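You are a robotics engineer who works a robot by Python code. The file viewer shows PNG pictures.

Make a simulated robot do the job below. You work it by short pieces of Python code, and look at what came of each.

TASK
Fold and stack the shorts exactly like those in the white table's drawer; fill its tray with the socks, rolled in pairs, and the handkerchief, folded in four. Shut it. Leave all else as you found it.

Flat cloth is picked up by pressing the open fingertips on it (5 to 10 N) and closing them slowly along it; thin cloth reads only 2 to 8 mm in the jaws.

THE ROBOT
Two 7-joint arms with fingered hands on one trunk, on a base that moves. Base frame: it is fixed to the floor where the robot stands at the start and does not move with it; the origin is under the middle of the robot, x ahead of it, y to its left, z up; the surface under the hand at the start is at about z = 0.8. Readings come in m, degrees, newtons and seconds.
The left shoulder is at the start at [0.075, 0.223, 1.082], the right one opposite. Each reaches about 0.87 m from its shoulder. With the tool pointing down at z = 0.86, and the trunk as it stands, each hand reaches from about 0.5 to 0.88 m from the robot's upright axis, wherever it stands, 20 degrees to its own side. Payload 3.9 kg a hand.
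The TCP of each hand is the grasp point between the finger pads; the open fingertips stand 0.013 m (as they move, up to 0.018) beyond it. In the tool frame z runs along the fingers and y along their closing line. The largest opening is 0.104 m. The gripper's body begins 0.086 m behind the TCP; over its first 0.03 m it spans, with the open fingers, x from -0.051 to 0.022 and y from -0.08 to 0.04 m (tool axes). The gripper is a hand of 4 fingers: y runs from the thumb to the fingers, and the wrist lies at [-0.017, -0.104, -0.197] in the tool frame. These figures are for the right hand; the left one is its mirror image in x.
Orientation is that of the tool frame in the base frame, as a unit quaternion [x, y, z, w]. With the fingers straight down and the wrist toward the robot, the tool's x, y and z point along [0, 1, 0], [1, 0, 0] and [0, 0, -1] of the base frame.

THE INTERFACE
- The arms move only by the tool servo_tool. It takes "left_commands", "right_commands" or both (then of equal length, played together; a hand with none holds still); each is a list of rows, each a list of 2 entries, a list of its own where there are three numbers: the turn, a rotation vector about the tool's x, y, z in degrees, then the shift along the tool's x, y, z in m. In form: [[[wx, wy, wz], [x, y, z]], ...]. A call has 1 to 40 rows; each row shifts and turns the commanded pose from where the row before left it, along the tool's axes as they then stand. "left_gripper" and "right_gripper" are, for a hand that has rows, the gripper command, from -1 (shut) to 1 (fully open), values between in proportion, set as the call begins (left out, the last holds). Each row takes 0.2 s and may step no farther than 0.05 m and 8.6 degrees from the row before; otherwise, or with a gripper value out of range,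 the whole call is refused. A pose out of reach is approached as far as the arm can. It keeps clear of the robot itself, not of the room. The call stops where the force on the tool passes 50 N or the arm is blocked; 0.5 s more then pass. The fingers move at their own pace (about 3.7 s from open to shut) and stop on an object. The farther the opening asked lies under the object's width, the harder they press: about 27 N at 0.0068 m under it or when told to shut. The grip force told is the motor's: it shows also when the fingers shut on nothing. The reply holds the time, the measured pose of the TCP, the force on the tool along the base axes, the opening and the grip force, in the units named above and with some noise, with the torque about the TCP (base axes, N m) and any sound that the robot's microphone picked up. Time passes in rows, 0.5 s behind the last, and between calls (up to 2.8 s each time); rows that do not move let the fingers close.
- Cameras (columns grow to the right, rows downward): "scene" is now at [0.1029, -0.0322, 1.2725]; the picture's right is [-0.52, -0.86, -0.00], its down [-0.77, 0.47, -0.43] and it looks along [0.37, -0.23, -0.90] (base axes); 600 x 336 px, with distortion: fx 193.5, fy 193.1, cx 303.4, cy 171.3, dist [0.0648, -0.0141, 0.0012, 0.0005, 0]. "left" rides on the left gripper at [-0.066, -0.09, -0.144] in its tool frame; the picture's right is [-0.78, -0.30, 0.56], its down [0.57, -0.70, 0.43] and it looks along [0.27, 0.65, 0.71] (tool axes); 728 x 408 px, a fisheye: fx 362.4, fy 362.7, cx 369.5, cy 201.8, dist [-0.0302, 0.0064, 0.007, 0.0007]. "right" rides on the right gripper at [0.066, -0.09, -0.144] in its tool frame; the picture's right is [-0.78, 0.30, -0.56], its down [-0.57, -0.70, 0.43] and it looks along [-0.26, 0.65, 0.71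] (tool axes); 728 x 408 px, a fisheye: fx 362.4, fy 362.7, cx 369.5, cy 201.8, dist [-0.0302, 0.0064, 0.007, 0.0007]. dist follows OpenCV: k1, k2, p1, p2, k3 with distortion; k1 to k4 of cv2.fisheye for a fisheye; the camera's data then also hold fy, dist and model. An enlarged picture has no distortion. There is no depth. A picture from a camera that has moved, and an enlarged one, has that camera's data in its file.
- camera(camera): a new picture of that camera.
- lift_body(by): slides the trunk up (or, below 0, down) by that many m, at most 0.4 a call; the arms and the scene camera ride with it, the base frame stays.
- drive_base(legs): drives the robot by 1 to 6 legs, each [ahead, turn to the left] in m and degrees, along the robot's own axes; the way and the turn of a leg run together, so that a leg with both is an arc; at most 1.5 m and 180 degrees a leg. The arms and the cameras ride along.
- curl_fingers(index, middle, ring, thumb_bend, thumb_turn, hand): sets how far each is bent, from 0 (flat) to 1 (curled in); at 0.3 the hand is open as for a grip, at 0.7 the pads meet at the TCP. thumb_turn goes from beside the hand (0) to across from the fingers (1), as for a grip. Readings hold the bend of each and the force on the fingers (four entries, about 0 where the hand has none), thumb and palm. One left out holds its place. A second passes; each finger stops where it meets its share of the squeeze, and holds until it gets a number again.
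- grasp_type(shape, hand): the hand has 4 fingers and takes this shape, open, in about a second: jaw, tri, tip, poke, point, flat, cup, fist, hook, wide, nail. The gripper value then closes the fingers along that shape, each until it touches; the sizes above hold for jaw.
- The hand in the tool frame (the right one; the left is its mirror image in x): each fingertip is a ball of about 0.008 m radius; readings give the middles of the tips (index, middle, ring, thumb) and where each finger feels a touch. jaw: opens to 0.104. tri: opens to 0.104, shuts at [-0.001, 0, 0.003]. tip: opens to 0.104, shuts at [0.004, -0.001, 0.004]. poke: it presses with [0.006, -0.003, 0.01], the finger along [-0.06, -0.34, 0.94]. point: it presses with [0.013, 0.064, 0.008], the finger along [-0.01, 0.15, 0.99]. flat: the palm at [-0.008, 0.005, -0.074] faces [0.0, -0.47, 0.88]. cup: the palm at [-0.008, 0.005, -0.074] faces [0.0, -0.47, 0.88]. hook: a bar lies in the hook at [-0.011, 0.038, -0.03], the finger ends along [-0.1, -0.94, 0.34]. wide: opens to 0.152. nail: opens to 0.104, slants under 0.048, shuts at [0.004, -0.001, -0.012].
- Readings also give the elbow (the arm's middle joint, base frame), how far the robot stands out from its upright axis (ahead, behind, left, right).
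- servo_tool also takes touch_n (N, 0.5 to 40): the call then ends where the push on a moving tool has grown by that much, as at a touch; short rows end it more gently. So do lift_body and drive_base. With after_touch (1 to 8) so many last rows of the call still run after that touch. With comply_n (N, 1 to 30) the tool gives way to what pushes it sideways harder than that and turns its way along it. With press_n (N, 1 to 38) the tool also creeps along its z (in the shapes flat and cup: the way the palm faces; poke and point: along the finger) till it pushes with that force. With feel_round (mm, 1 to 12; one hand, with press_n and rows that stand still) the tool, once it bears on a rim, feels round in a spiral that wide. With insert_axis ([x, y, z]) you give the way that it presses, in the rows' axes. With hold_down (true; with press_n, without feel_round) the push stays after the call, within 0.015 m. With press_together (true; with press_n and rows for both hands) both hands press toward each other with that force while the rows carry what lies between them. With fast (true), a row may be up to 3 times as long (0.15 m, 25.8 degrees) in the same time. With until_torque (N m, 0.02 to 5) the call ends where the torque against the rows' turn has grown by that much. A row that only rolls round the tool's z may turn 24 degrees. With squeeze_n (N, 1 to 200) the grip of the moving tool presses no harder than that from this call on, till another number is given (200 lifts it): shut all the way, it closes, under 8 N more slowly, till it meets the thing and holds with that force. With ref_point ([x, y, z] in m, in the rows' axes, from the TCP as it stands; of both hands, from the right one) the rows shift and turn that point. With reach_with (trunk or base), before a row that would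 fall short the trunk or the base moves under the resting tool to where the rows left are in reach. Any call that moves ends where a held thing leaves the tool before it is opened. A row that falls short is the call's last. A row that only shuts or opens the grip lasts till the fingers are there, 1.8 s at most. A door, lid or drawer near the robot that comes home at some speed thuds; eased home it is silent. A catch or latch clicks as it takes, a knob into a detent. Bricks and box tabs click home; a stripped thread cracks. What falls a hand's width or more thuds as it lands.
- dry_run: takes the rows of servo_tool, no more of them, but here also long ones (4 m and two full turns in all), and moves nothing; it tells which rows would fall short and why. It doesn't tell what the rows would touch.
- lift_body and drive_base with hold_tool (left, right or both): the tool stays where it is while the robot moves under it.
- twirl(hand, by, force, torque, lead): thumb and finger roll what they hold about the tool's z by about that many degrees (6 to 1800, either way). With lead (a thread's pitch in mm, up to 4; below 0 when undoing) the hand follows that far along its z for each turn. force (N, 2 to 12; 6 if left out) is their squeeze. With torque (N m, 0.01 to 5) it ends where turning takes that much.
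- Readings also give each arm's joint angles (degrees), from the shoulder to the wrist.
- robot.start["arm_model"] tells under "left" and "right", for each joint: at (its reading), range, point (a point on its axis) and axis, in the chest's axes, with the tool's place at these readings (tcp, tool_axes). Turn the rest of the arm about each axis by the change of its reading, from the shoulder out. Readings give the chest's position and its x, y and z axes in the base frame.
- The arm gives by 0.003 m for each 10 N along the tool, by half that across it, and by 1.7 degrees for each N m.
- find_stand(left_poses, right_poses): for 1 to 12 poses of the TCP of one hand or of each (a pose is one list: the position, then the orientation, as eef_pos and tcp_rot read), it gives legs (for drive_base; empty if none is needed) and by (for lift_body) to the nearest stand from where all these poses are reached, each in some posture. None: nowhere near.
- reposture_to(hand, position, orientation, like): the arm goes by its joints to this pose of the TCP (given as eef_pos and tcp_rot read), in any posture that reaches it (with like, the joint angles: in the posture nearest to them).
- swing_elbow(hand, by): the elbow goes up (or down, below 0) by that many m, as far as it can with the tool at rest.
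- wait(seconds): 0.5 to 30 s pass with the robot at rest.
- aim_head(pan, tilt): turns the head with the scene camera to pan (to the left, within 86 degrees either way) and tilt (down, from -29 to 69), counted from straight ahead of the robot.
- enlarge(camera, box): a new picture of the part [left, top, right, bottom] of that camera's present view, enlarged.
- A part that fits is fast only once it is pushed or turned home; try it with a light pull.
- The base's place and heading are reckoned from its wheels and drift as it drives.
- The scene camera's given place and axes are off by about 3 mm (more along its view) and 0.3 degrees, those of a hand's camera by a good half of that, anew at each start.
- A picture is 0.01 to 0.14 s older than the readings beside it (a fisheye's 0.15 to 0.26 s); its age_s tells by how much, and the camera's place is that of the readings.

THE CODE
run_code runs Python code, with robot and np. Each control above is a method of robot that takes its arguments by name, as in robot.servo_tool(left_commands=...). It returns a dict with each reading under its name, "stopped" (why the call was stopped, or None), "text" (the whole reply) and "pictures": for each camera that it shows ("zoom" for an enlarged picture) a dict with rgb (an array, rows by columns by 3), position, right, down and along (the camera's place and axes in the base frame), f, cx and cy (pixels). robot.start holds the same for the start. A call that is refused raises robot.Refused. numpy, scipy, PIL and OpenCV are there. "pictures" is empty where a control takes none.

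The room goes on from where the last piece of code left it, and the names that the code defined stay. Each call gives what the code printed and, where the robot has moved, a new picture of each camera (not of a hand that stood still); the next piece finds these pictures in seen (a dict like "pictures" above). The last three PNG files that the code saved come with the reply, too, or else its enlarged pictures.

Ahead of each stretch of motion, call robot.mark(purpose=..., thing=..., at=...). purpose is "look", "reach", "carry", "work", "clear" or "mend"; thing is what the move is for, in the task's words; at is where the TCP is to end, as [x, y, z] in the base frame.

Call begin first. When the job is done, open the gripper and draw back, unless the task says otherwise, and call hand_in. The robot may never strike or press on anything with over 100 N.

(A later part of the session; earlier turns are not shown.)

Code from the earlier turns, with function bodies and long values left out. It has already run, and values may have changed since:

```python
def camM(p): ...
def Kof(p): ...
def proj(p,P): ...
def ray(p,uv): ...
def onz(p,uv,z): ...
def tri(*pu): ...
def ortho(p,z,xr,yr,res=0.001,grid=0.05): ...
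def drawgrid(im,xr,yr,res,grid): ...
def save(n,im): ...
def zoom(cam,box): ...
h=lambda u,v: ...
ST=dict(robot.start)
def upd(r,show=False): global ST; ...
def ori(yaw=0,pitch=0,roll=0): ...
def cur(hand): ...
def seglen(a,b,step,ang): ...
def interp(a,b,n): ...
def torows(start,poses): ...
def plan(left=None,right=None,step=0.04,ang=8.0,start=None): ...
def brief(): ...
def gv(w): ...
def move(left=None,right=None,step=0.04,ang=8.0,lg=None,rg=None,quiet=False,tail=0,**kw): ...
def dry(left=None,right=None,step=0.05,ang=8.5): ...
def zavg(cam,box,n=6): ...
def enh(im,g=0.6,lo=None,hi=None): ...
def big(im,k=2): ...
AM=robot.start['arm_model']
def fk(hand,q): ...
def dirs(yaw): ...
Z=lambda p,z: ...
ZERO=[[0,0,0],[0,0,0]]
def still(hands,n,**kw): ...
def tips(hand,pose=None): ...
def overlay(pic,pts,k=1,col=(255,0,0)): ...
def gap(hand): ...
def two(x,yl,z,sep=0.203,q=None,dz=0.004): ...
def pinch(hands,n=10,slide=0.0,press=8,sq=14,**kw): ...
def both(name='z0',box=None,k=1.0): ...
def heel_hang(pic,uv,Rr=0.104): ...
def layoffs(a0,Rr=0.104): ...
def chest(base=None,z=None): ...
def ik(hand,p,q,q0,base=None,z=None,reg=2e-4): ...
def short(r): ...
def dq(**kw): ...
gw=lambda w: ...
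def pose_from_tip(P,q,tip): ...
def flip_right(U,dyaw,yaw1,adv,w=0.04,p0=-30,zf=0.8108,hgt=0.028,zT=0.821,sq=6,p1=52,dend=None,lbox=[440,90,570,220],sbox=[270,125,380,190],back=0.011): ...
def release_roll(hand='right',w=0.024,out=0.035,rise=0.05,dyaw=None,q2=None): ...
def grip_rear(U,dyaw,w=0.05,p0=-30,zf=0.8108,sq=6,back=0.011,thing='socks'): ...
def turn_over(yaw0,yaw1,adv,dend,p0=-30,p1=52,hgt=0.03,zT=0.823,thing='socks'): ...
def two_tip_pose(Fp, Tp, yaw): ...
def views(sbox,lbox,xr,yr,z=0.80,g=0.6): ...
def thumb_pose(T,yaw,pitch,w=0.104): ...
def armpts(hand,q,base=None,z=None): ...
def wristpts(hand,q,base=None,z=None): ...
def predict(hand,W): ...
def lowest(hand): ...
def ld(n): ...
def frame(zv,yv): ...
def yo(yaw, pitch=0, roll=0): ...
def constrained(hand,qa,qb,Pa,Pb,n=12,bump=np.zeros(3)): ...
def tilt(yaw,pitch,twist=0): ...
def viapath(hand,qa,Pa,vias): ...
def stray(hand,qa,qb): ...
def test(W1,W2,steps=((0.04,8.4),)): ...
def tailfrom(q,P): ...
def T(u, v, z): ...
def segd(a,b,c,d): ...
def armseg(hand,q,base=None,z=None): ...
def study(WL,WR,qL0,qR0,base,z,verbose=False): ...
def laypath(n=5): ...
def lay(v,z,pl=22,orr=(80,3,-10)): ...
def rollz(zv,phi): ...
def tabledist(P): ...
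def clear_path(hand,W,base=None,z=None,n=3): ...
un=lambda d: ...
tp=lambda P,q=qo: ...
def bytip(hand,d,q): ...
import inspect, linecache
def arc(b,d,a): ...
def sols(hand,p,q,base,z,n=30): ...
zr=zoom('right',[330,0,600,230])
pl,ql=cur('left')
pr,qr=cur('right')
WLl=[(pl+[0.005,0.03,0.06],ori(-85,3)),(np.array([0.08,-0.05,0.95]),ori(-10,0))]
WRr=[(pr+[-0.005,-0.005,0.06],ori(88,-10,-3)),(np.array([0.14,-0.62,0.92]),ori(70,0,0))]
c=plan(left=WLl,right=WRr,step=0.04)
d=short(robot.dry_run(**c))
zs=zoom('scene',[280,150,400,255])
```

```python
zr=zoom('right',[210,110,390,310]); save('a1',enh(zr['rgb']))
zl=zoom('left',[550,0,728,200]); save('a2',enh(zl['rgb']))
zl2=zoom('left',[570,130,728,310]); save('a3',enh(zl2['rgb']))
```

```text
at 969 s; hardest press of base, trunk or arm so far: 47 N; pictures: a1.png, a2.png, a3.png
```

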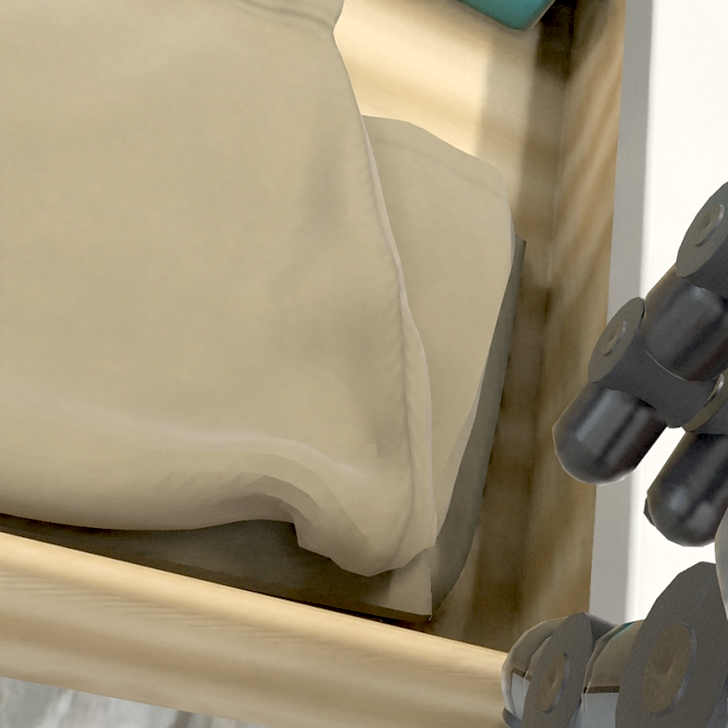

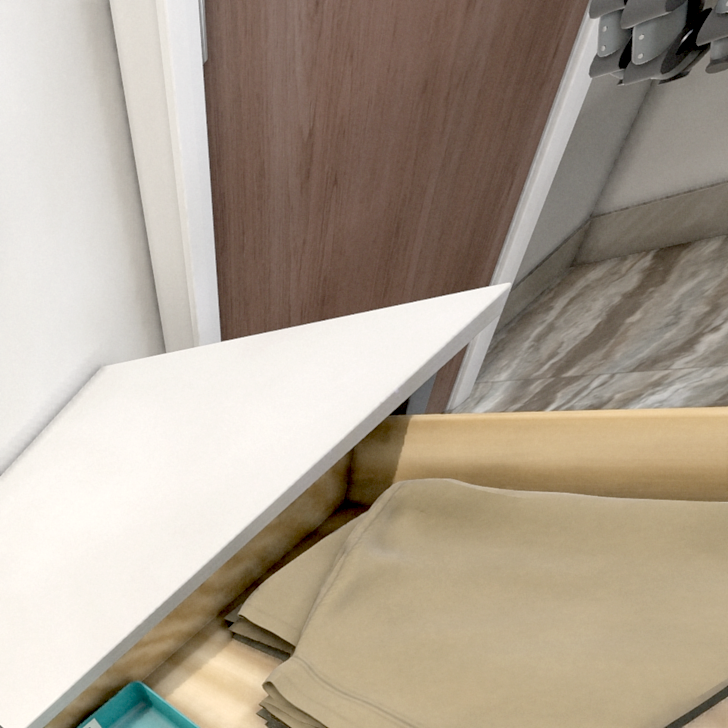

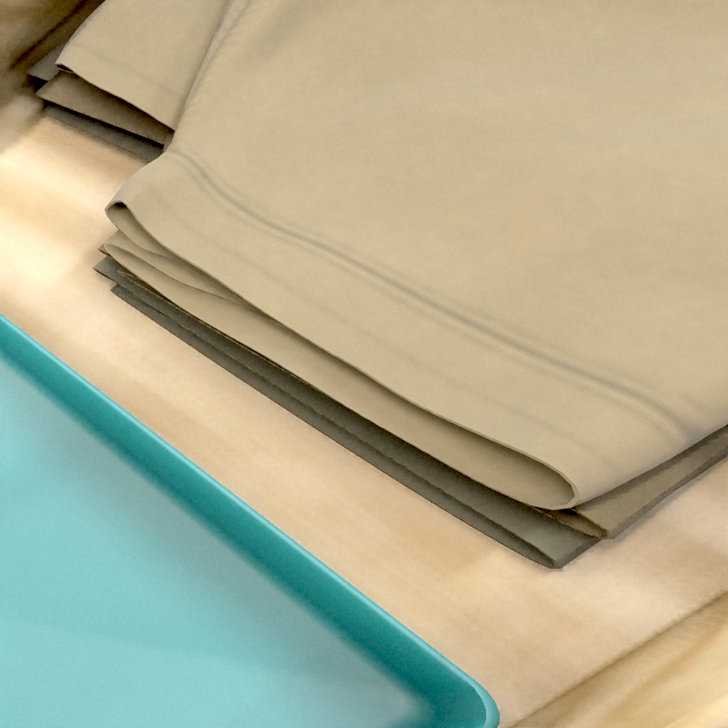

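```python
zl3=zoom('left',[565,85,635,155]); save('a1',enh(zl3['rgb']))
zs2=zoom('scene',[315,165,385,205]); save('a2',enh(zs2['rgb']))
zr3=zoom('right',[240,215,350,300]); save('a3',enh(zr3['rgb']))
print('hem corner',tri((zl2,(58,66)),(zr,(503,172))))
print('waist far',tri((zl2,(108,206)),(zs,(205,100))))
```

```text
hem corner (array([ 0.2273, -0.3478,  0.6868]), [0.0015, 0.0015])
waist far (array([ 0.141 , -0.2853,  0.6934]), [0.0019, 0.0019])
at 969 s; hardest press of base, trunk or arm so far: 47 N; pictures: a1.png, a2.png, a3.png
```

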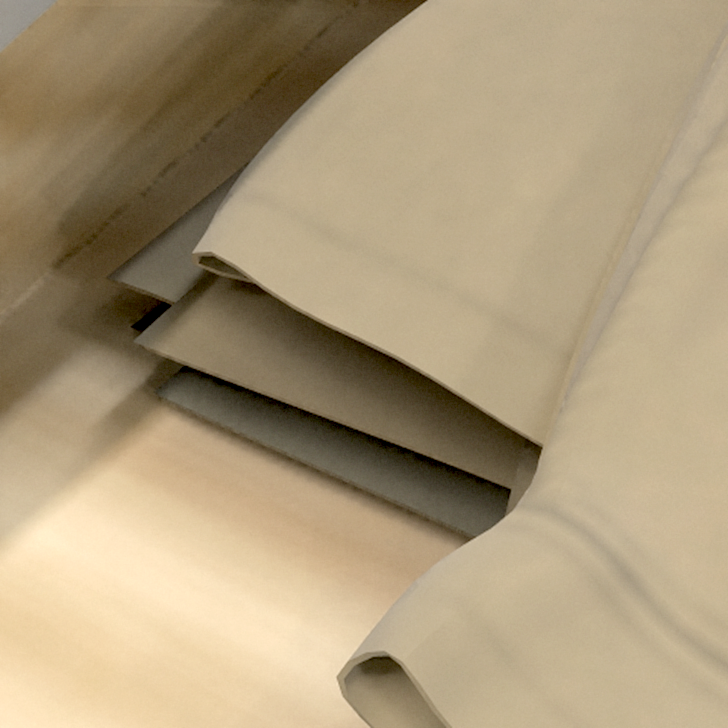

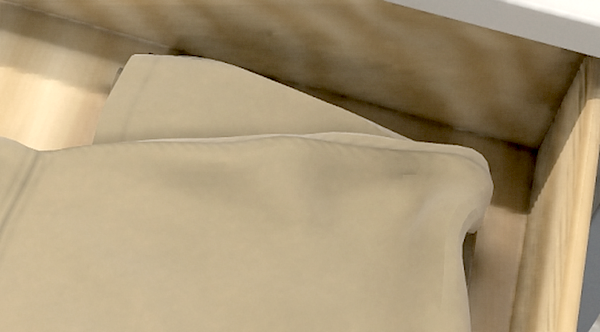

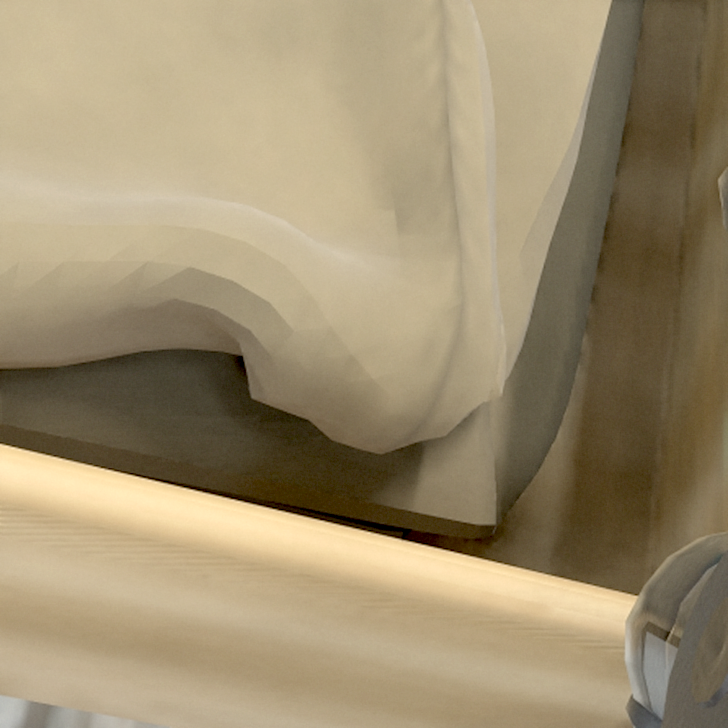

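```python
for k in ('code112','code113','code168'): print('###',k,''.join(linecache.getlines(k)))
lim=np.array(AM['left']['range'])
def evalstand(b,z,poses,q0=[40,30,-50,90,20,-70,30],verbose=False):
    worst=1e9; out=[]
    for name,p,q,qq in poses:
        x,e1,e2=ik('left',p,q,qq if qq is not None else q0,b,z)
        m=np.min(np.minimum(x-lim[:,0],lim[:,1]-x)) if e1<0.002 and e2<1 else -100*e1-e2
        out.append((name,round(m),x.round(0),wristpts('left',x,b,z)[0][:,2].round(2))); worst=min(worst,m)
    if verbose:
        for o in out: print('   ',o)
    return worst
qa=[60,50,-80,70,50,-45,20]
POS=[('dark',np.array([0.44,0.0,0.81]),ori(0,-9),qa),('red',np.array([0.44,0.15,0.81]),ori(0,-9),qa),
     ('t1',np.array([0.14,0.06,0.683]),ori(0,0),qa),('t2',np.array([0.14,-0.10,0.683]),ori(0,0),qa),
     ('hk',np.array([0.295,0.097,0.81]),ori(-90,0),[60,30,-70,80,100,-60,-50]),('hk2',np.array([0.02,-0.08,0.675]),ori(-90,0),[60,30,-70,80,100,-60,-50])]
res=[]
for bx in (-0.27,-0.32):
  for by in (-0.3,-0.2,-0.1,0.0):
    for th in (-20,0,20):
      for z in (1.15,):
        res.append((round(evalstand([bx,by,th],z,POS)),bx,by,th,z))
res.sort(reverse=True); print(res)
for r_ in res[:3]: print(r_); evalstand(list(r_[1:4]),r_[4],POS,verbose=True)
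```

```text
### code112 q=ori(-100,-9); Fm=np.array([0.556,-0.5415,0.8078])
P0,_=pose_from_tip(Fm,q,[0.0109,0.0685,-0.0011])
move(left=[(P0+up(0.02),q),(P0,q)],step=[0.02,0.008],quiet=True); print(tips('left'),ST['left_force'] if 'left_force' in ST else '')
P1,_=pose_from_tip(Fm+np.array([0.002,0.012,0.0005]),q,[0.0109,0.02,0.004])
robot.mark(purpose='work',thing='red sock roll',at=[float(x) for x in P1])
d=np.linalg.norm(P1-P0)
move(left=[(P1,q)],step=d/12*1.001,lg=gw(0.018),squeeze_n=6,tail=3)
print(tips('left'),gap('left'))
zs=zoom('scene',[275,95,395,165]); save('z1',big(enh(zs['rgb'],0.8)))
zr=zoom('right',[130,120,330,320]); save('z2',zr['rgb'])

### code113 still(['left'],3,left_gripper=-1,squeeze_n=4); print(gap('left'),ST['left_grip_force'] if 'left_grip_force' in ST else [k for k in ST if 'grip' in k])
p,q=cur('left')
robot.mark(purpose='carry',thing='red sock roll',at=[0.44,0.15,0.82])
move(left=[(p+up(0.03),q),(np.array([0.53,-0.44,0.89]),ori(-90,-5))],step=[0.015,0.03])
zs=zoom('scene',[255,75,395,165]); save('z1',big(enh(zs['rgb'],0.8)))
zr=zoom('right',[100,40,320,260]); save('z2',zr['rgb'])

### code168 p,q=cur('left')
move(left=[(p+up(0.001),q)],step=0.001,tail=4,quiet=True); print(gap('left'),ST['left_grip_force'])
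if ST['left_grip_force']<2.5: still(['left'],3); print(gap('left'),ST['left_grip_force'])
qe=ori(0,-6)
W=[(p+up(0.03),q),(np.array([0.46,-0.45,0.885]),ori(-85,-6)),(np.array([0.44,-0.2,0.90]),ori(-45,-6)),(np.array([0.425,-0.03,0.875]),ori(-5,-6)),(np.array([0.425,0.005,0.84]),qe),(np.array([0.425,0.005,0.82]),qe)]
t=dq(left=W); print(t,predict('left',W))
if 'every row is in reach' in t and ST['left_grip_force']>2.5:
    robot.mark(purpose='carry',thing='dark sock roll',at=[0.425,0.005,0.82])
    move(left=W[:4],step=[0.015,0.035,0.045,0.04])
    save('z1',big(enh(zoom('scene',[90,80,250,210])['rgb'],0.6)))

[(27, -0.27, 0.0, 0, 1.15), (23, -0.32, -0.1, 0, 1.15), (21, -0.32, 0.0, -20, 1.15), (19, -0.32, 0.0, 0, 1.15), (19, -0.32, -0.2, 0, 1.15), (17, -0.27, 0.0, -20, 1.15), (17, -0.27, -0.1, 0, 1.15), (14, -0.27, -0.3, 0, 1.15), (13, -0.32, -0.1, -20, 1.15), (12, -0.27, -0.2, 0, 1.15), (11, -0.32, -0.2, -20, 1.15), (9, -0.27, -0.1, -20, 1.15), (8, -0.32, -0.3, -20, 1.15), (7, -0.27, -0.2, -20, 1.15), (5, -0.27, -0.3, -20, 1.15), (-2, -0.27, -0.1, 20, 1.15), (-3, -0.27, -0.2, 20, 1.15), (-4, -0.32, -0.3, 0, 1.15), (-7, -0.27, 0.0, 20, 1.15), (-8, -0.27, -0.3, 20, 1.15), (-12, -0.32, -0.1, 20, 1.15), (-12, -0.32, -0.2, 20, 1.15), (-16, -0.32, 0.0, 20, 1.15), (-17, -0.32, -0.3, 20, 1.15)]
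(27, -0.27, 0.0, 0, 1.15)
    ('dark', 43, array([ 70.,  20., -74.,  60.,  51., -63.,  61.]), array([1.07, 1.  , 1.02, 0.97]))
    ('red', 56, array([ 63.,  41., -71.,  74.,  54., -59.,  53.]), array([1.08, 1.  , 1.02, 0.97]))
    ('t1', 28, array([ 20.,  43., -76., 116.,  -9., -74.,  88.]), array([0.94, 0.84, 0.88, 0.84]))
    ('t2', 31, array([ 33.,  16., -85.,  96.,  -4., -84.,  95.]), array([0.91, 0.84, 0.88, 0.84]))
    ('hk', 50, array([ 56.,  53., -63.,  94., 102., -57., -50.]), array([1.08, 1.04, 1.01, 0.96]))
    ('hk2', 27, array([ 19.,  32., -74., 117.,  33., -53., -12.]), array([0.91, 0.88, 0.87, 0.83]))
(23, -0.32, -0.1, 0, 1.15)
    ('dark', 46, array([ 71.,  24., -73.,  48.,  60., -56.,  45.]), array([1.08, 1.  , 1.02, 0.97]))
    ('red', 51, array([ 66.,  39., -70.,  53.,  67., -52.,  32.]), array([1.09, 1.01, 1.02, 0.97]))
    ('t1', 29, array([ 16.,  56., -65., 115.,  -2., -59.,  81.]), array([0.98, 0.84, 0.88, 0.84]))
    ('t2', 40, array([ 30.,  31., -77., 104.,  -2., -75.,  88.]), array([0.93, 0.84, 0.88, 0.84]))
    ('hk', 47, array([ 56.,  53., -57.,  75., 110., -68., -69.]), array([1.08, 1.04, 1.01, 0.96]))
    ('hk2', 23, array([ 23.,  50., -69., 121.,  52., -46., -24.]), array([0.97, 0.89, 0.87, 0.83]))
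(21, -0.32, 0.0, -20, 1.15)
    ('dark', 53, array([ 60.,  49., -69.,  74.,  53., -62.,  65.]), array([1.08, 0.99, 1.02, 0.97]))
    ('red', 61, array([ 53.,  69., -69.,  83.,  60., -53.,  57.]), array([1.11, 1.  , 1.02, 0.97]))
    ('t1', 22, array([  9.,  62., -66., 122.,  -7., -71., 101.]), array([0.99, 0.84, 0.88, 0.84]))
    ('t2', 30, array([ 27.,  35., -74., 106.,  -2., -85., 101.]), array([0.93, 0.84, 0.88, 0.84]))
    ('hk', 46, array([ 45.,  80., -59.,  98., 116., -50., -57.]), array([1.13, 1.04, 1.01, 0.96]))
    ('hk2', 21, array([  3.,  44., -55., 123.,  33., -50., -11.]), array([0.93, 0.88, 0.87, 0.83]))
at 969 s; hardest press of base, trunk or arm so far: 47 N; pictures: none, as the robot has not moved
```

```python
b=ST['robot x, y, heading']; tgt=np.array([-0.305,-0.10]); v=tgt-np.array(b[:2]); hd=np.degrees(np.arctan2(v[1],v[0])); L=np.linalg.norm(v)
legs=[[0,float(hd-b[2])],[float(L),0],[0,float(-2-hd)]]; print(legs)
robot.mark(purpose='reach',thing='dark sock roll',at=[0.44,0.0,0.81])
r=upd(robot.drive_base(legs=legs)); print(r['stopped']); brief()
```

```text
[[0, 47.083403506982634], [0.3983546786470569, 0], [0, -67.78340350698264]]
None
left [0.3556 0.1057 0.9482] F [-0.4, 0.5, 0.3] w 0.0261 gf 0.0 elb [-0.023, 0.3411, 1.2329] q [87.6, 77.2, -94.9, 105.5, 85.0, -36.2, 23.7]
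right [ 0.2152 -0.4514  0.9205] F [-0.1, 0.3, -0.1] w 0.0238 gf 0.0 elb [-0.1819, -0.6078, 1.1651] q [17.3, 91.8, -20.8, 112.5, 109.4, -52.3, -31.8]
t 976.5 base [-0.2995, -0.0974, -1.6] chest z 1.1541
at 976 s; hardest press of base, trunk or arm so far: 47 N; pictures: scene, right, left
```

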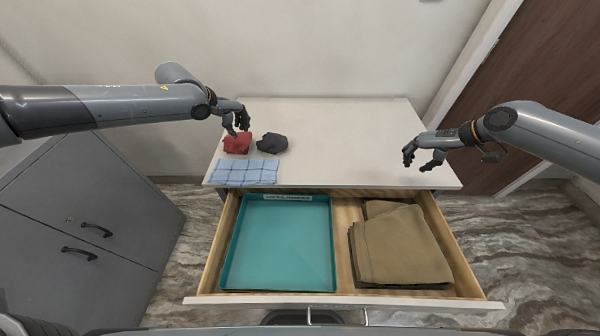

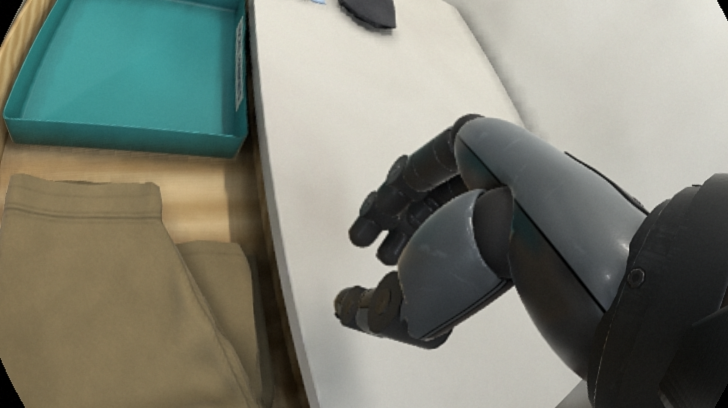

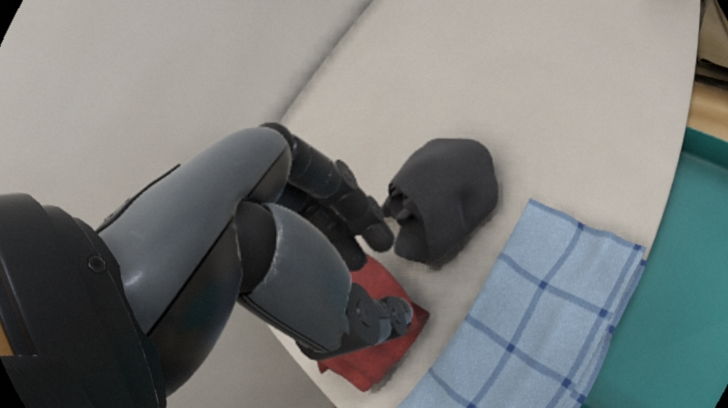

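```python
zs=zoom('scene',[190,115,310,195]); save('a1',enh(ortho(zs,0.80,(0.2,0.58),(-0.12,0.28),res=0.0005)))
zd=zoom('scene',[190,170,500,320]); save('a2',enh(ortho(zd,0.662,(-0.14,0.30),(-0.62,0.2),res=0.0009)))
zh=zoom('scene',[340,185,430,245]); save('a3',enh(zh['rgb']))
```

```text
at 976 s; hardest press of base, trunk or arm so far: 47 N; pictures: a1.png, a2.png, a3.png
```

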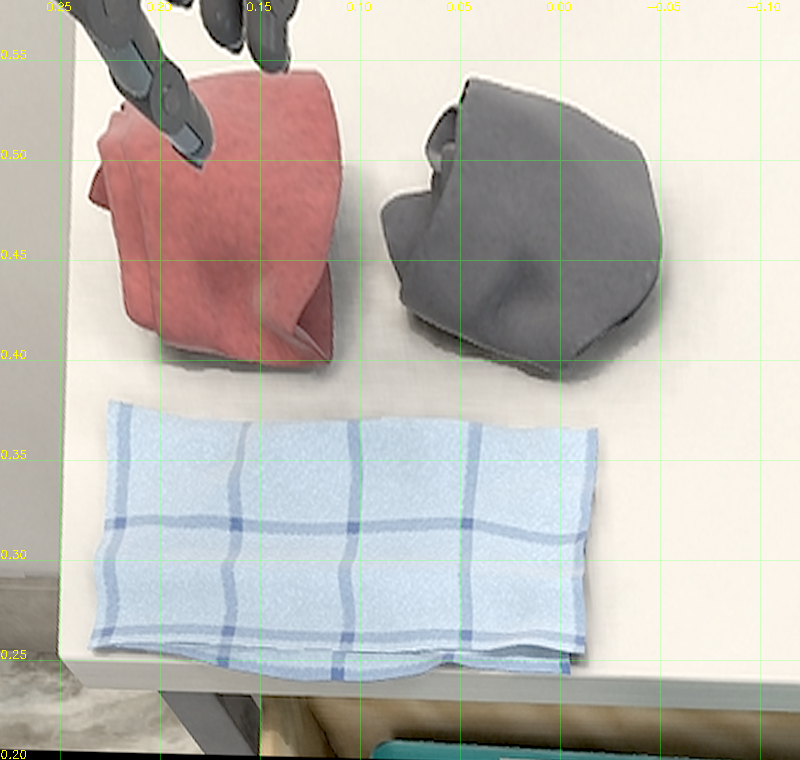

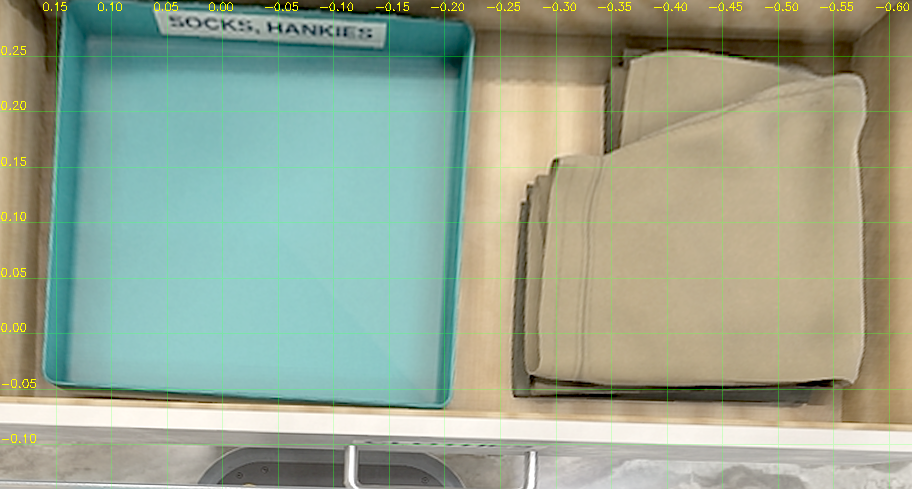

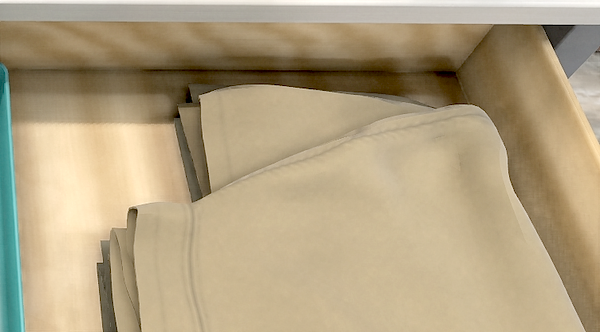

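```python
zl=zoom('left',[300,110,530,400]); save('a1',enh(zl['rgb'],0.6))
a=ortho(zs,0.825,(0.33,0.56),(-0.10,0.26),res=0.0005); b=ortho(zl,0.825,(0.33,0.56),(-0.10,0.26),res=0.0005)
save('a2',np.vstack([a,b]))
zr=zoom('right',[300,0,440,70]); save('a3',enh(zr['rgb'],0.6)); print(zl['position'],zr['position'],zs['position'])
```

```text
[0.2458 0.0939 1.0915] [ 0.1066 -0.4781  1.0646] [-0.1689 -0.0994  1.3623]
at 976 s; hardest press of base, trunk or arm so far: 47 N; pictures: a1.png, a2.png, a3.png
```

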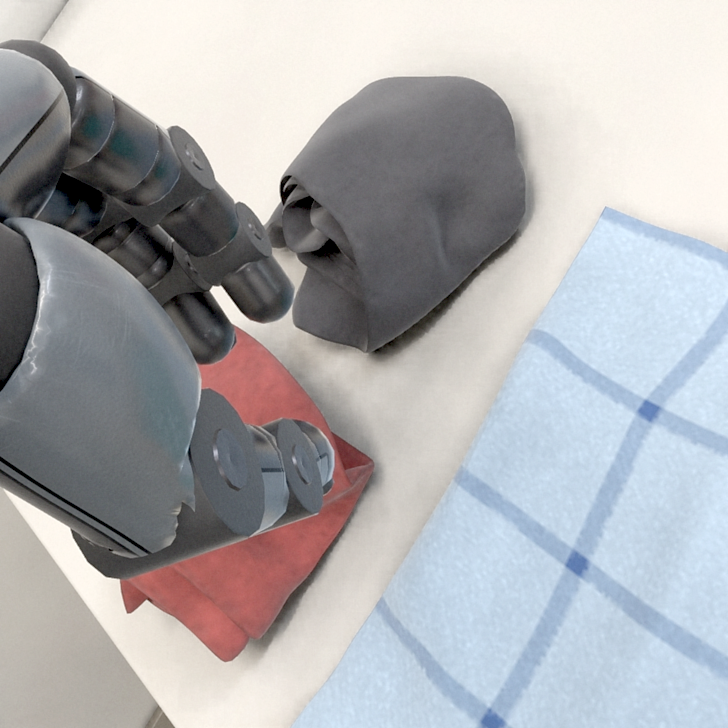

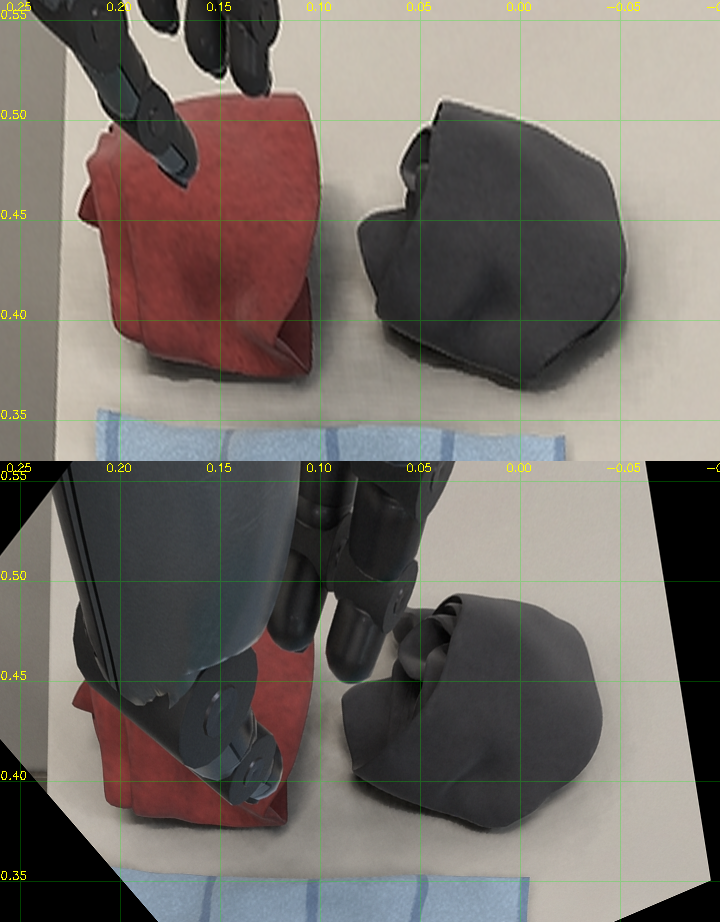

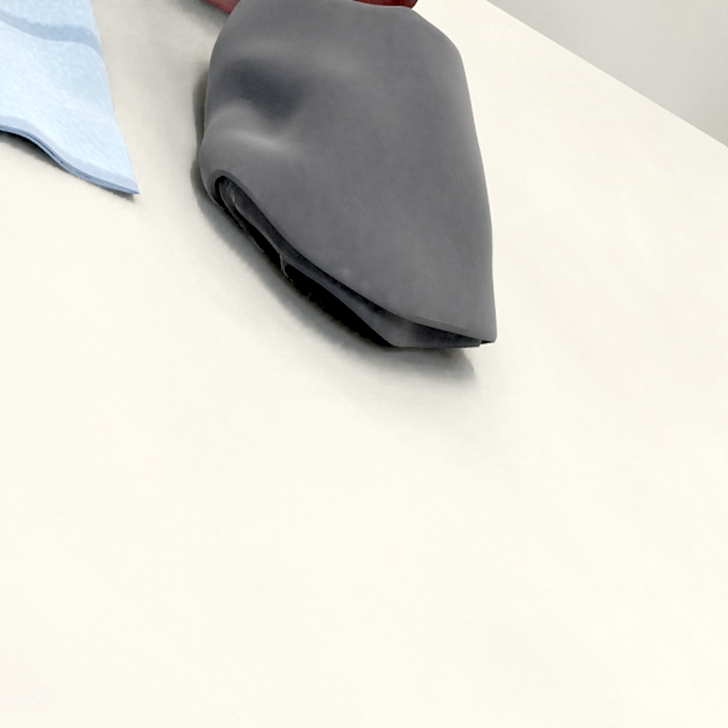

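```python
robot.mark(purpose='reach',thing='red sock roll',at=[0.45,0.156,0.81])
q=ori(-2,-9); Fm=np.array([0.499,0.166,0.8075])
P0,_=pose_from_tip(Fm,q,[0.0109,0.0685,-0.0011])
P1,_=pose_from_tip(Fm+np.array([-0.013,0.0,0.0008]),q,[0.0109,0.02,0.004])
UP=lambda h:np.array([0,0,h])
W=[(P0+UP(0.075),q),(P0,q),(P1,q),(P1+UP(0.07),q),(np.array([0.17,0.08,0.87]),ori(-10,-5)),(np.array([0.145,0.06,0.80]),ori(-15,-4)),(np.array([0.145,0.06,0.685]),ori(-15,-4))]
print(P0,P1,dq(left=W)); clear_path('left',W[:3])
r=upd(robot.grasp_type(shape='wide',hand='left'))
move(left=W[:1],lg=gw(0.122),step=0.025,tail=1)
print(ST['left_fingertips'])
T_=tips('left',(P0,q)); zz=zoom('left',[230,110,560,408]); save('a1',overlay(zz,T_))
```

```text
[0.4308 0.1575 0.8171] [0.4665 0.1558 0.8154] every row is in reach
    left [ 85.  59. -98.  77.  85. -46.  41.] 0.0 clear 0.254
    left [  79.   53. -100.   71.   81.  -39.   44.] 0.0 clear 0.179
    left [ 78.  44. -96.  54.  89. -41.  32.] 0.0 clear 0.177
  >> ["left joints allow a turn about the tool's z of: [50.0, -80.0]", 'hardest press of base, trunk or arm so far: 47 N', 'stops so far: 1']
left [0.4301 0.1575 0.8922] F [-0.4, 0.3, 0.1] w 0.1203 gf 0.0 elb [0.037, 0.286, 1.198] q [84.4, 59.6, -96.7, 78.0, 83.3, -46.5, 42.2]
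right [ 0.2151 -0.4514  0.9207] F [-0.2, 0.6, -0.3] w 0.0238 gf 0.1 elb [-0.1809, -0.6081, 1.165] q [17.3, 91.8, -20.8, 112.5, 109.4, -52.3, -31.8]
t 979.2 base [-0.2995, -0.0974, -1.5] chest z 1.1541
[[-0.013, 0.0631, -0.001], [0.0103, 0.0654, 0.0], [0.0358, 0.0684, -0.0053], [-0.0003, -0.0588, -0.0006]]
at 979 s; hardest press of base, trunk or arm so far: 47 N; pictures: scene, left, a1.png
```

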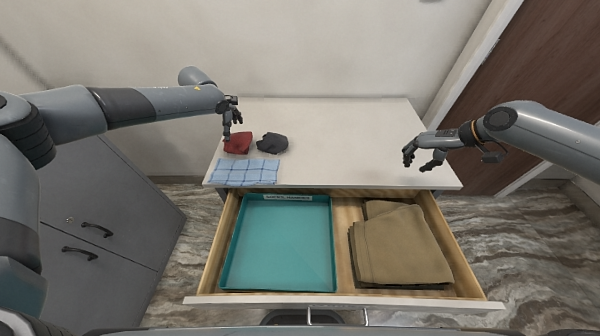

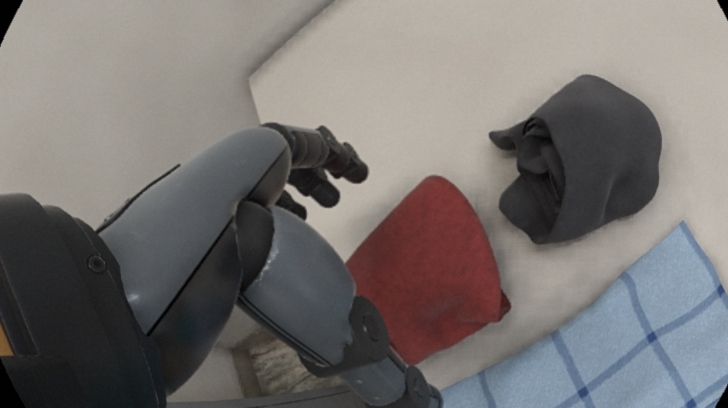

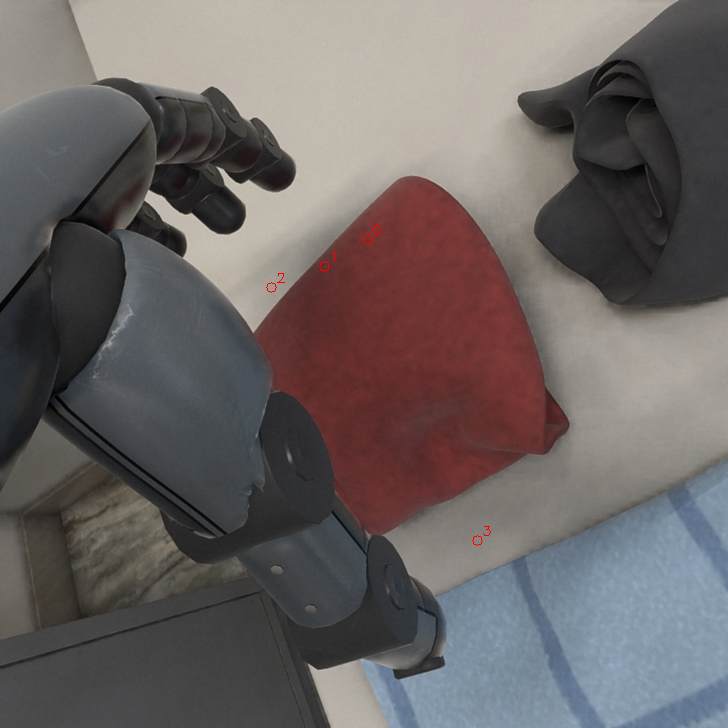

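```python
for uv in ((365,210),(310,267),(270,315)):
    print(uv,[onz(zz,uv,z_)[0].round(3) for z_ in (0.86,0.84,0.82)])
print(tips('left',(P0,q)).round(3))
print('dark tab',onz(zz,(520,100),0.81),onz(zz,(535,230),0.81))
```

```text
(365, 210) [array([0.474, 0.127, 0.86 ]), array([0.486, 0.13 , 0.84 ]), array([0.498, 0.134, 0.82 ])]
(310, 267) [array([0.469, 0.154, 0.86 ]), array([0.481, 0.161, 0.84 ]), array([0.492, 0.167, 0.82 ])]
(270, 315) [array([0.463, 0.176, 0.86 ]), array([0.474, 0.185, 0.84 ]), array([0.485, 0.194, 0.82 ])]
[[0.493 0.142 0.808]
 [0.496 0.166 0.807]
 [0.5   0.191 0.812]
 [0.373 0.159 0.827]]
dark tab [[0.5007 0.058  0.81  ]] [[0.4519 0.0856 0.81  ]]
at 979 s; hardest press of base, trunk or arm so far: 47 N; pictures: none, as the robot has not moved
```

```python
P0=P0+[0.004,0,0]; P1=P1+[0.001,0,0]
move(left=[(P0+UP(0.015),q),(P0,q)],step=[0.018,0.008],quiet=True); print(tips('left').round(3),ST['left_ft_force'])
robot.mark(purpose='work',thing='red sock roll',at=[float(x) for x in P1])
move(left=[(P1,q)],step=np.linalg.norm(P1-P0)/12*1.001,lg=-1,squeeze_n=4,tail=7)
print(tips('left').round(3),gap('left'))
save('a1',enh(zoom('scene',[200,115,280,165])['rgb'],0.7))
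```

```text
>> ['left_touch: [-, [0.0117, 0.0721, 0.0069], -, -]', "left joints allow a turn about the tool's z of: [40.0, -70.0]", 'hardest press of base, trunk or arm so far: 47 N', 'stops so far: 1']
[[0.502 0.141 0.81 ]
 [0.505 0.165 0.808]
 [0.505 0.19  0.812]
 [0.368 0.159 0.832]] [-0.7, 0.2, 1.6]
  >> ['left_mean force: [0.17, 0.06, 3.42]', 'right_mean force: [-0.1, 0.28, -0.17]', "left joints allow a turn about the tool's z of: [20.0, -50.0]", 'hardest press of base, trunk or arm so far: 47 N', 'stops so far: 1']
left [0.4678 0.1562 0.8156] F [0.3, 0.0, 2.7] w 0.0139 gf 0.0 elb [0.067, 0.23, 1.1392] q [77.1, 44.0, -95.4, 54.7, 87.1, -41.8, 32.8]
right [ 0.2152 -0.4515  0.9205] F [-0.2, 0.3, -0.2] w 0.0238 gf 0.1 elb [-0.1809, -0.6081, 1.165] q [17.3, 91.8, -20.8, 112.5, 109.4, -52.3, -31.8]
t 985.2 base [-0.2995, -0.0974, -1.5] chest z 1.154
[[0.474 0.149 0.809]
 [0.482 0.166 0.809]
 [0.474 0.186 0.814]
 [0.441 0.157 0.816]] [0.0348 0.0426]
at 985 s; hardest press of base, trunk or arm so far: 47 N; pictures: scene, left, a1.png
```

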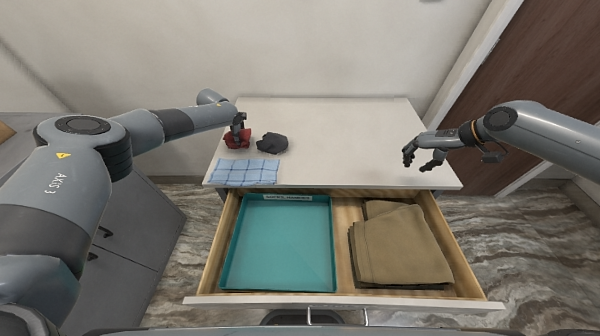

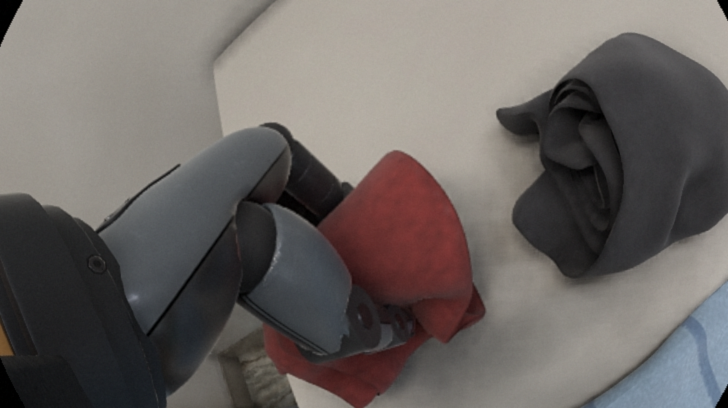

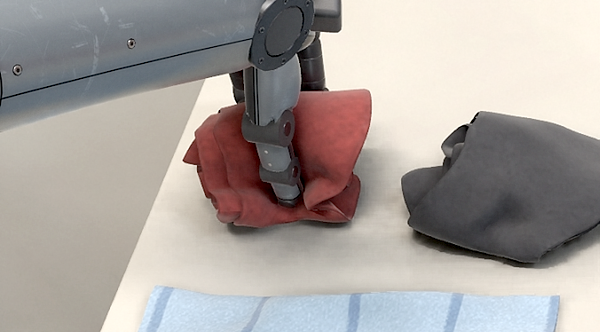

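```python
for i in range(3):
    if ST['left_grip_force']>2.5: break
    still(['left'],2); print(gap('left'),ST['left_grip_force'])
p,q=cur('left'); qe=ori(-14,-5)
W=[(p+UP(0.03),q),(np.array([0.42,0.15,0.895]),ori(-4,-8)),(np.array([0.20,0.085,0.88]),ori(-12,-5)),(np.array([0.152,0.062,0.83]),qe),(np.array([0.15,0.06,0.74]),qe)]
t=dq(left=W+[(np.array([0.15,0.06,0.682]),qe)]); print(t); clear_path('left',W+[(np.array([0.15,0.06,0.682]),qe)])
if 'every row' in t and ST['left_grip_force']>2.5:
    robot.mark(purpose='carry',thing='red sock roll',at=[0.15,0.06,0.682])
    move(left=W[:2],step=[0.015,0.03])
save('a1',enh(zoom('scene',[190,100,290,175])['rgb'],0.7))
```

```text
>> ['left_mean force: [-0.1, 0.11, 2.18]', 'right_mean force: [-0.11, 0.31, -0.16]', 'hardest press of base, trunk or arm so far: 47 N', 'stops so far: 1']
[0.0334 0.0343] 3.7
every row is in reach
    left [ 80.  46. -95.  56.  88. -45.  32.] 0.0 clear 0.188
    left [ 84.  61. -96.  82.  81. -46.  43.] 0.0 clear 0.224
    left [ 76.  88. -98. 136.  43. -49.  75.] 0.0 clear 0.245
    left [  67.   85. -101.  139.   26.  -50.   84.] 0.0 clear 0.237
    left [  56.   75. -103.  127.   11.  -47.   92.] 0.0 clear 0.176
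    left [  50.   68. -103.  117.    4.  -44.   96.] 0.0 clear 0.151
  >> ["left joints allow a turn about the tool's z of: [60.0, -90.0]", 'hardest press of base, trunk or arm so far: 47 N', 'stops so far: 1']
left [0.4197 0.1506 0.8937] F [-0.8, 0.1, -0.5] w 0.007 gf 3.6 elb [0.0281, 0.2958, 1.2032] q [84.6, 62.4, -97.3, 83.2, 80.7, -44.5, 44.2]
right [ 0.2154 -0.4512  0.9206] F [-0.3, 0.2, 0.3] w 0.0238 gf 0.2 elb [-0.1809, -0.6081, 1.165] q [17.3, 91.8, -20.8, 112.5, 109.4, -52.3, -31.8]
t 987.9 base [-0.2995, -0.0974, -1.5] chest z 1.1542
at 988 s; hardest press of base, trunk or arm so far: 47 N; pictures: scene, left, a1.png
```

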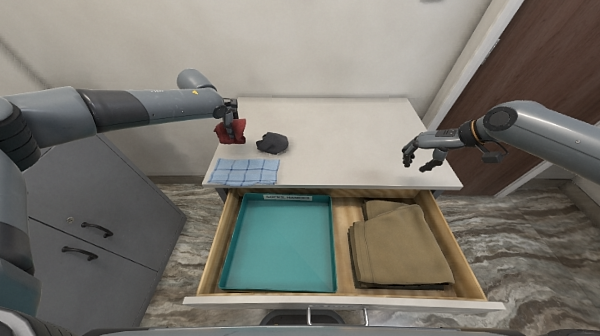

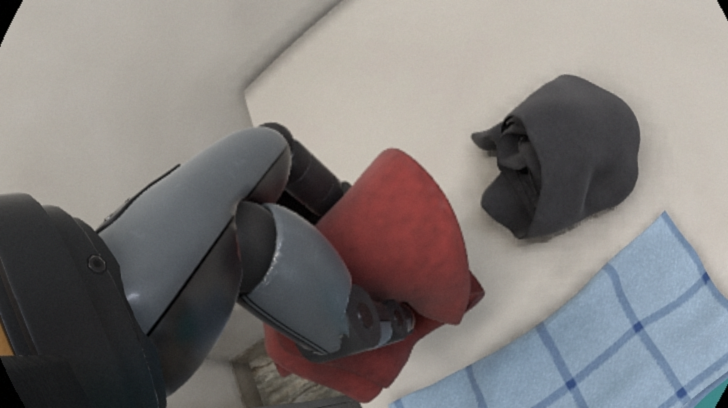

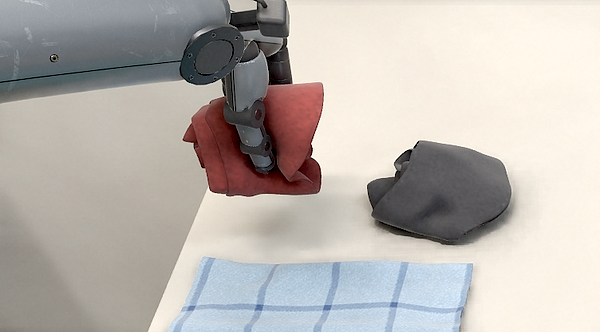

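```python
def camang(p,q,X):
    c=p+q.apply([-0.066,-0.09,-0.144]); v=np.array(X)-c; v_=q.inv().apply(v/np.linalg.norm(v))
    a=np.array([0.27,0.65,0.71]); rt=np.array([-0.78,-0.30,0.56]); dn=np.array([0.57,-0.70,0.43])
    th=np.arccos(v_@a/np.linalg.norm(a)); ph=np.arctan2(v_@dn,v_@rt); return (369.5+362*th*np.cos(ph)).round(),(201.8+362*th*np.sin(ph)).round(),np.degrees(np.arcsin(-v[2]/np.linalg.norm(v))).round()
for yw in (-14,-22,-30): print(yw,camang(np.array([0.15,0.052,0.682]),ori(yw,-5),[0.19,-0.35,0.675]))
```

```text
-14 (np.float64(656.0), np.float64(-110.0), np.float64(23.0))
-22 (np.float64(601.0), np.float64(-117.0), np.float64(22.0))
-30 (np.float64(548.0), np.float64(-117.0), np.float64(21.0))
at 988 s; hardest press of base, trunk or arm so far: 47 N; pictures: none, as the robot has not moved
```

```python
qe=ori(-4,-6)
W=[(np.array([0.21,0.085,0.88]),ori(-4,-7)),(np.array([0.152,0.06,0.83]),qe),(np.array([0.15,0.058,0.72]),qe),(np.array([0.15,0.058,0.683]),qe)]
c=plan(left=W,step=[0.04,0.035,0.03,0.012]); d=short(robot.dry_run(**c)); print(d)
if 'every row' in d:
    r=move(left=W,step=[0.04,0.035,0.03,0.012],tail=1); print(lowest('left'))
save('a1',enh(zoom('scene',[210,170,330,260])['rgb'],0.8))
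```

```text
every row is in reach
  >> ["left joints allow a turn about the tool's z of: [360.0, -100.0]", 'hardest press of base, trunk or arm so far: 47 N', 'stops so far: 1']
left [0.1498 0.0586 0.6838] F [-0.3, 0.0, -0.3] w 0.007 gf 4.5 elb [-0.0238, 0.3421, 1.1021] q [57.0, 65.4, -110.0, 118.5, 7.3, -50.8, 107.6]
right [ 0.2155 -0.4514  0.9204] F [-0.1, 0.5, -0.1] w 0.0238 gf 0.0 elb [-0.1809, -0.6081, 1.165] q [17.3, 91.8, -20.8, 112.5, 109.4, -52.3, -31.8]
t 991.8 base [-0.2995, -0.0974, -1.5] chest z 1.1541
[1.102 0.861 0.891 0.843]
at 992 s; hardest press of base, trunk or arm so far: 47 N; pictures: scene, left, a1.png
```

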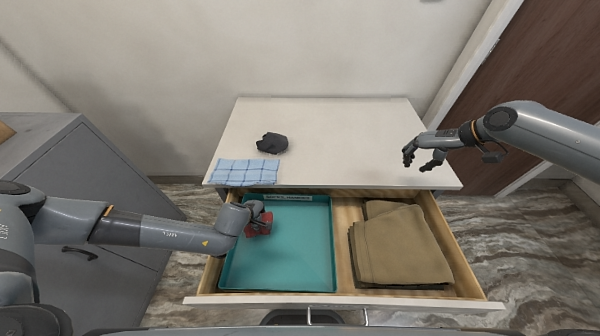

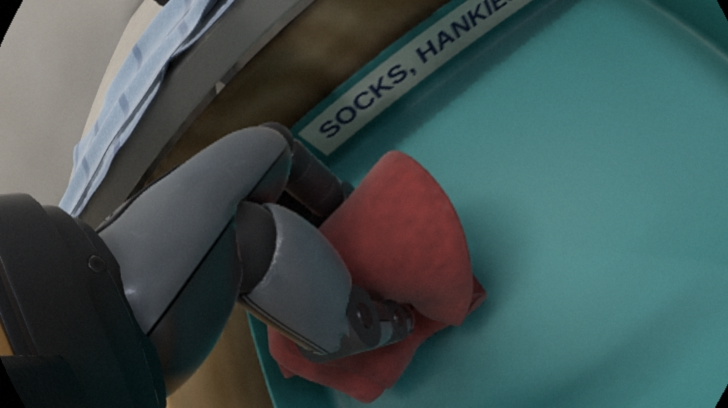

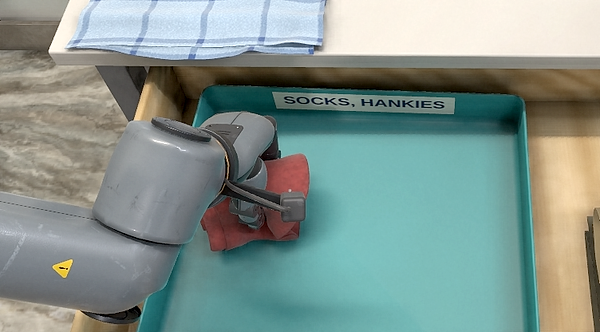

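```python
move(left=[(np.array([0.15,0.058,0.679]),qe)],step=0.005,quiet=True); print(ST['left_ft_force'])
robot.mark(purpose='clear',thing='red sock roll',at=[0.15,0.05,0.86])
still(['left'],7,left_gripper=gw(0.07),squeeze_n=200); print(ST['left_gripper_width'])
qd=ori(-8,-9); Fm=np.array([0.501,0.016,0.8080])
P0,_=pose_from_tip(Fm,qd,[0.0109,0.0685,-0.0011])
P1,_=pose_from_tip(Fm+np.array([-0.015,0.002,0.0008]),qd,[0.0109,0.02,0.004])
move(left=[(np.array([0.148,0.058,0.75]),qe),(np.array([0.148,0.055,0.84]),qe)],step=[0.02,0.04],quiet=True)
robot.mark(purpose='reach',thing='dark sock roll',at=[float(x) for x in P1])
W=[(np.array([0.21,0.045,0.895]),ori(-5,-7)),(P0+UP(0.08),qd)]
print(dq(left=W+[(P0,qd),(P1,qd)]))
move(left=W,step=[0.04,0.035],lg=gw(0.122),tail=1)
save('a1',enh(zoom('scene',[210,170,330,260])['rgb'],0.8))
zz=zoom('left',[230,110,560,408]); save('a2',overlay(zz,tips('left',(P0,qd))))
```

```text
>> ["left joints allow a turn about the tool's z of: [360.0, -100.0]", 'hardest press of base, trunk or arm so far: 47 N', 'stops so far: 1']
[-0.3, -0.1, -0.2]
  >> ['left_mean force: [-0.31, -0.14, -0.13]', 'right_mean force: [-0.19, 0.38, -0.28]', 'hardest press of base, trunk or arm so far: 47 N', 'stops so far: 1']
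0.0705
  >> ["left joints allow a turn about the tool's z of: [50.0, -90.0]", 'hardest press of base, trunk or arm so far: 47 N', 'stops so far: 1']
every row is in reach
  >> ["left joints allow a turn about the tool's z of: [50.0, -70.0]", 'hardest press of base, trunk or arm so far: 47 N', 'stops so far: 1']
left [0.4331 0.0151 0.8969] F [-0.4, 0.3, -0.5] w 0.1241 gf 0.0 elb [0.0719, 0.2192, 1.1949] q [88.7, 45.3, -96.9, 75.5, 80.6, -49.7, 49.4]
right [ 0.2156 -0.4516  0.9203] F [-0.2, 0.8, -0.2] w 0.0238 gf 0.2 elb [-0.1809, -0.6081, 1.165] q [17.3, 91.9, -20.7, 112.6, 109.5, -52.4, -31.8]
t 999.4 base [-0.2995, -0.0974, -1.5] chest z 1.1529
at 999 s; hardest press of base, trunk or arm so far: 47 N; pictures: scene, left, a1.png, a2.png
```

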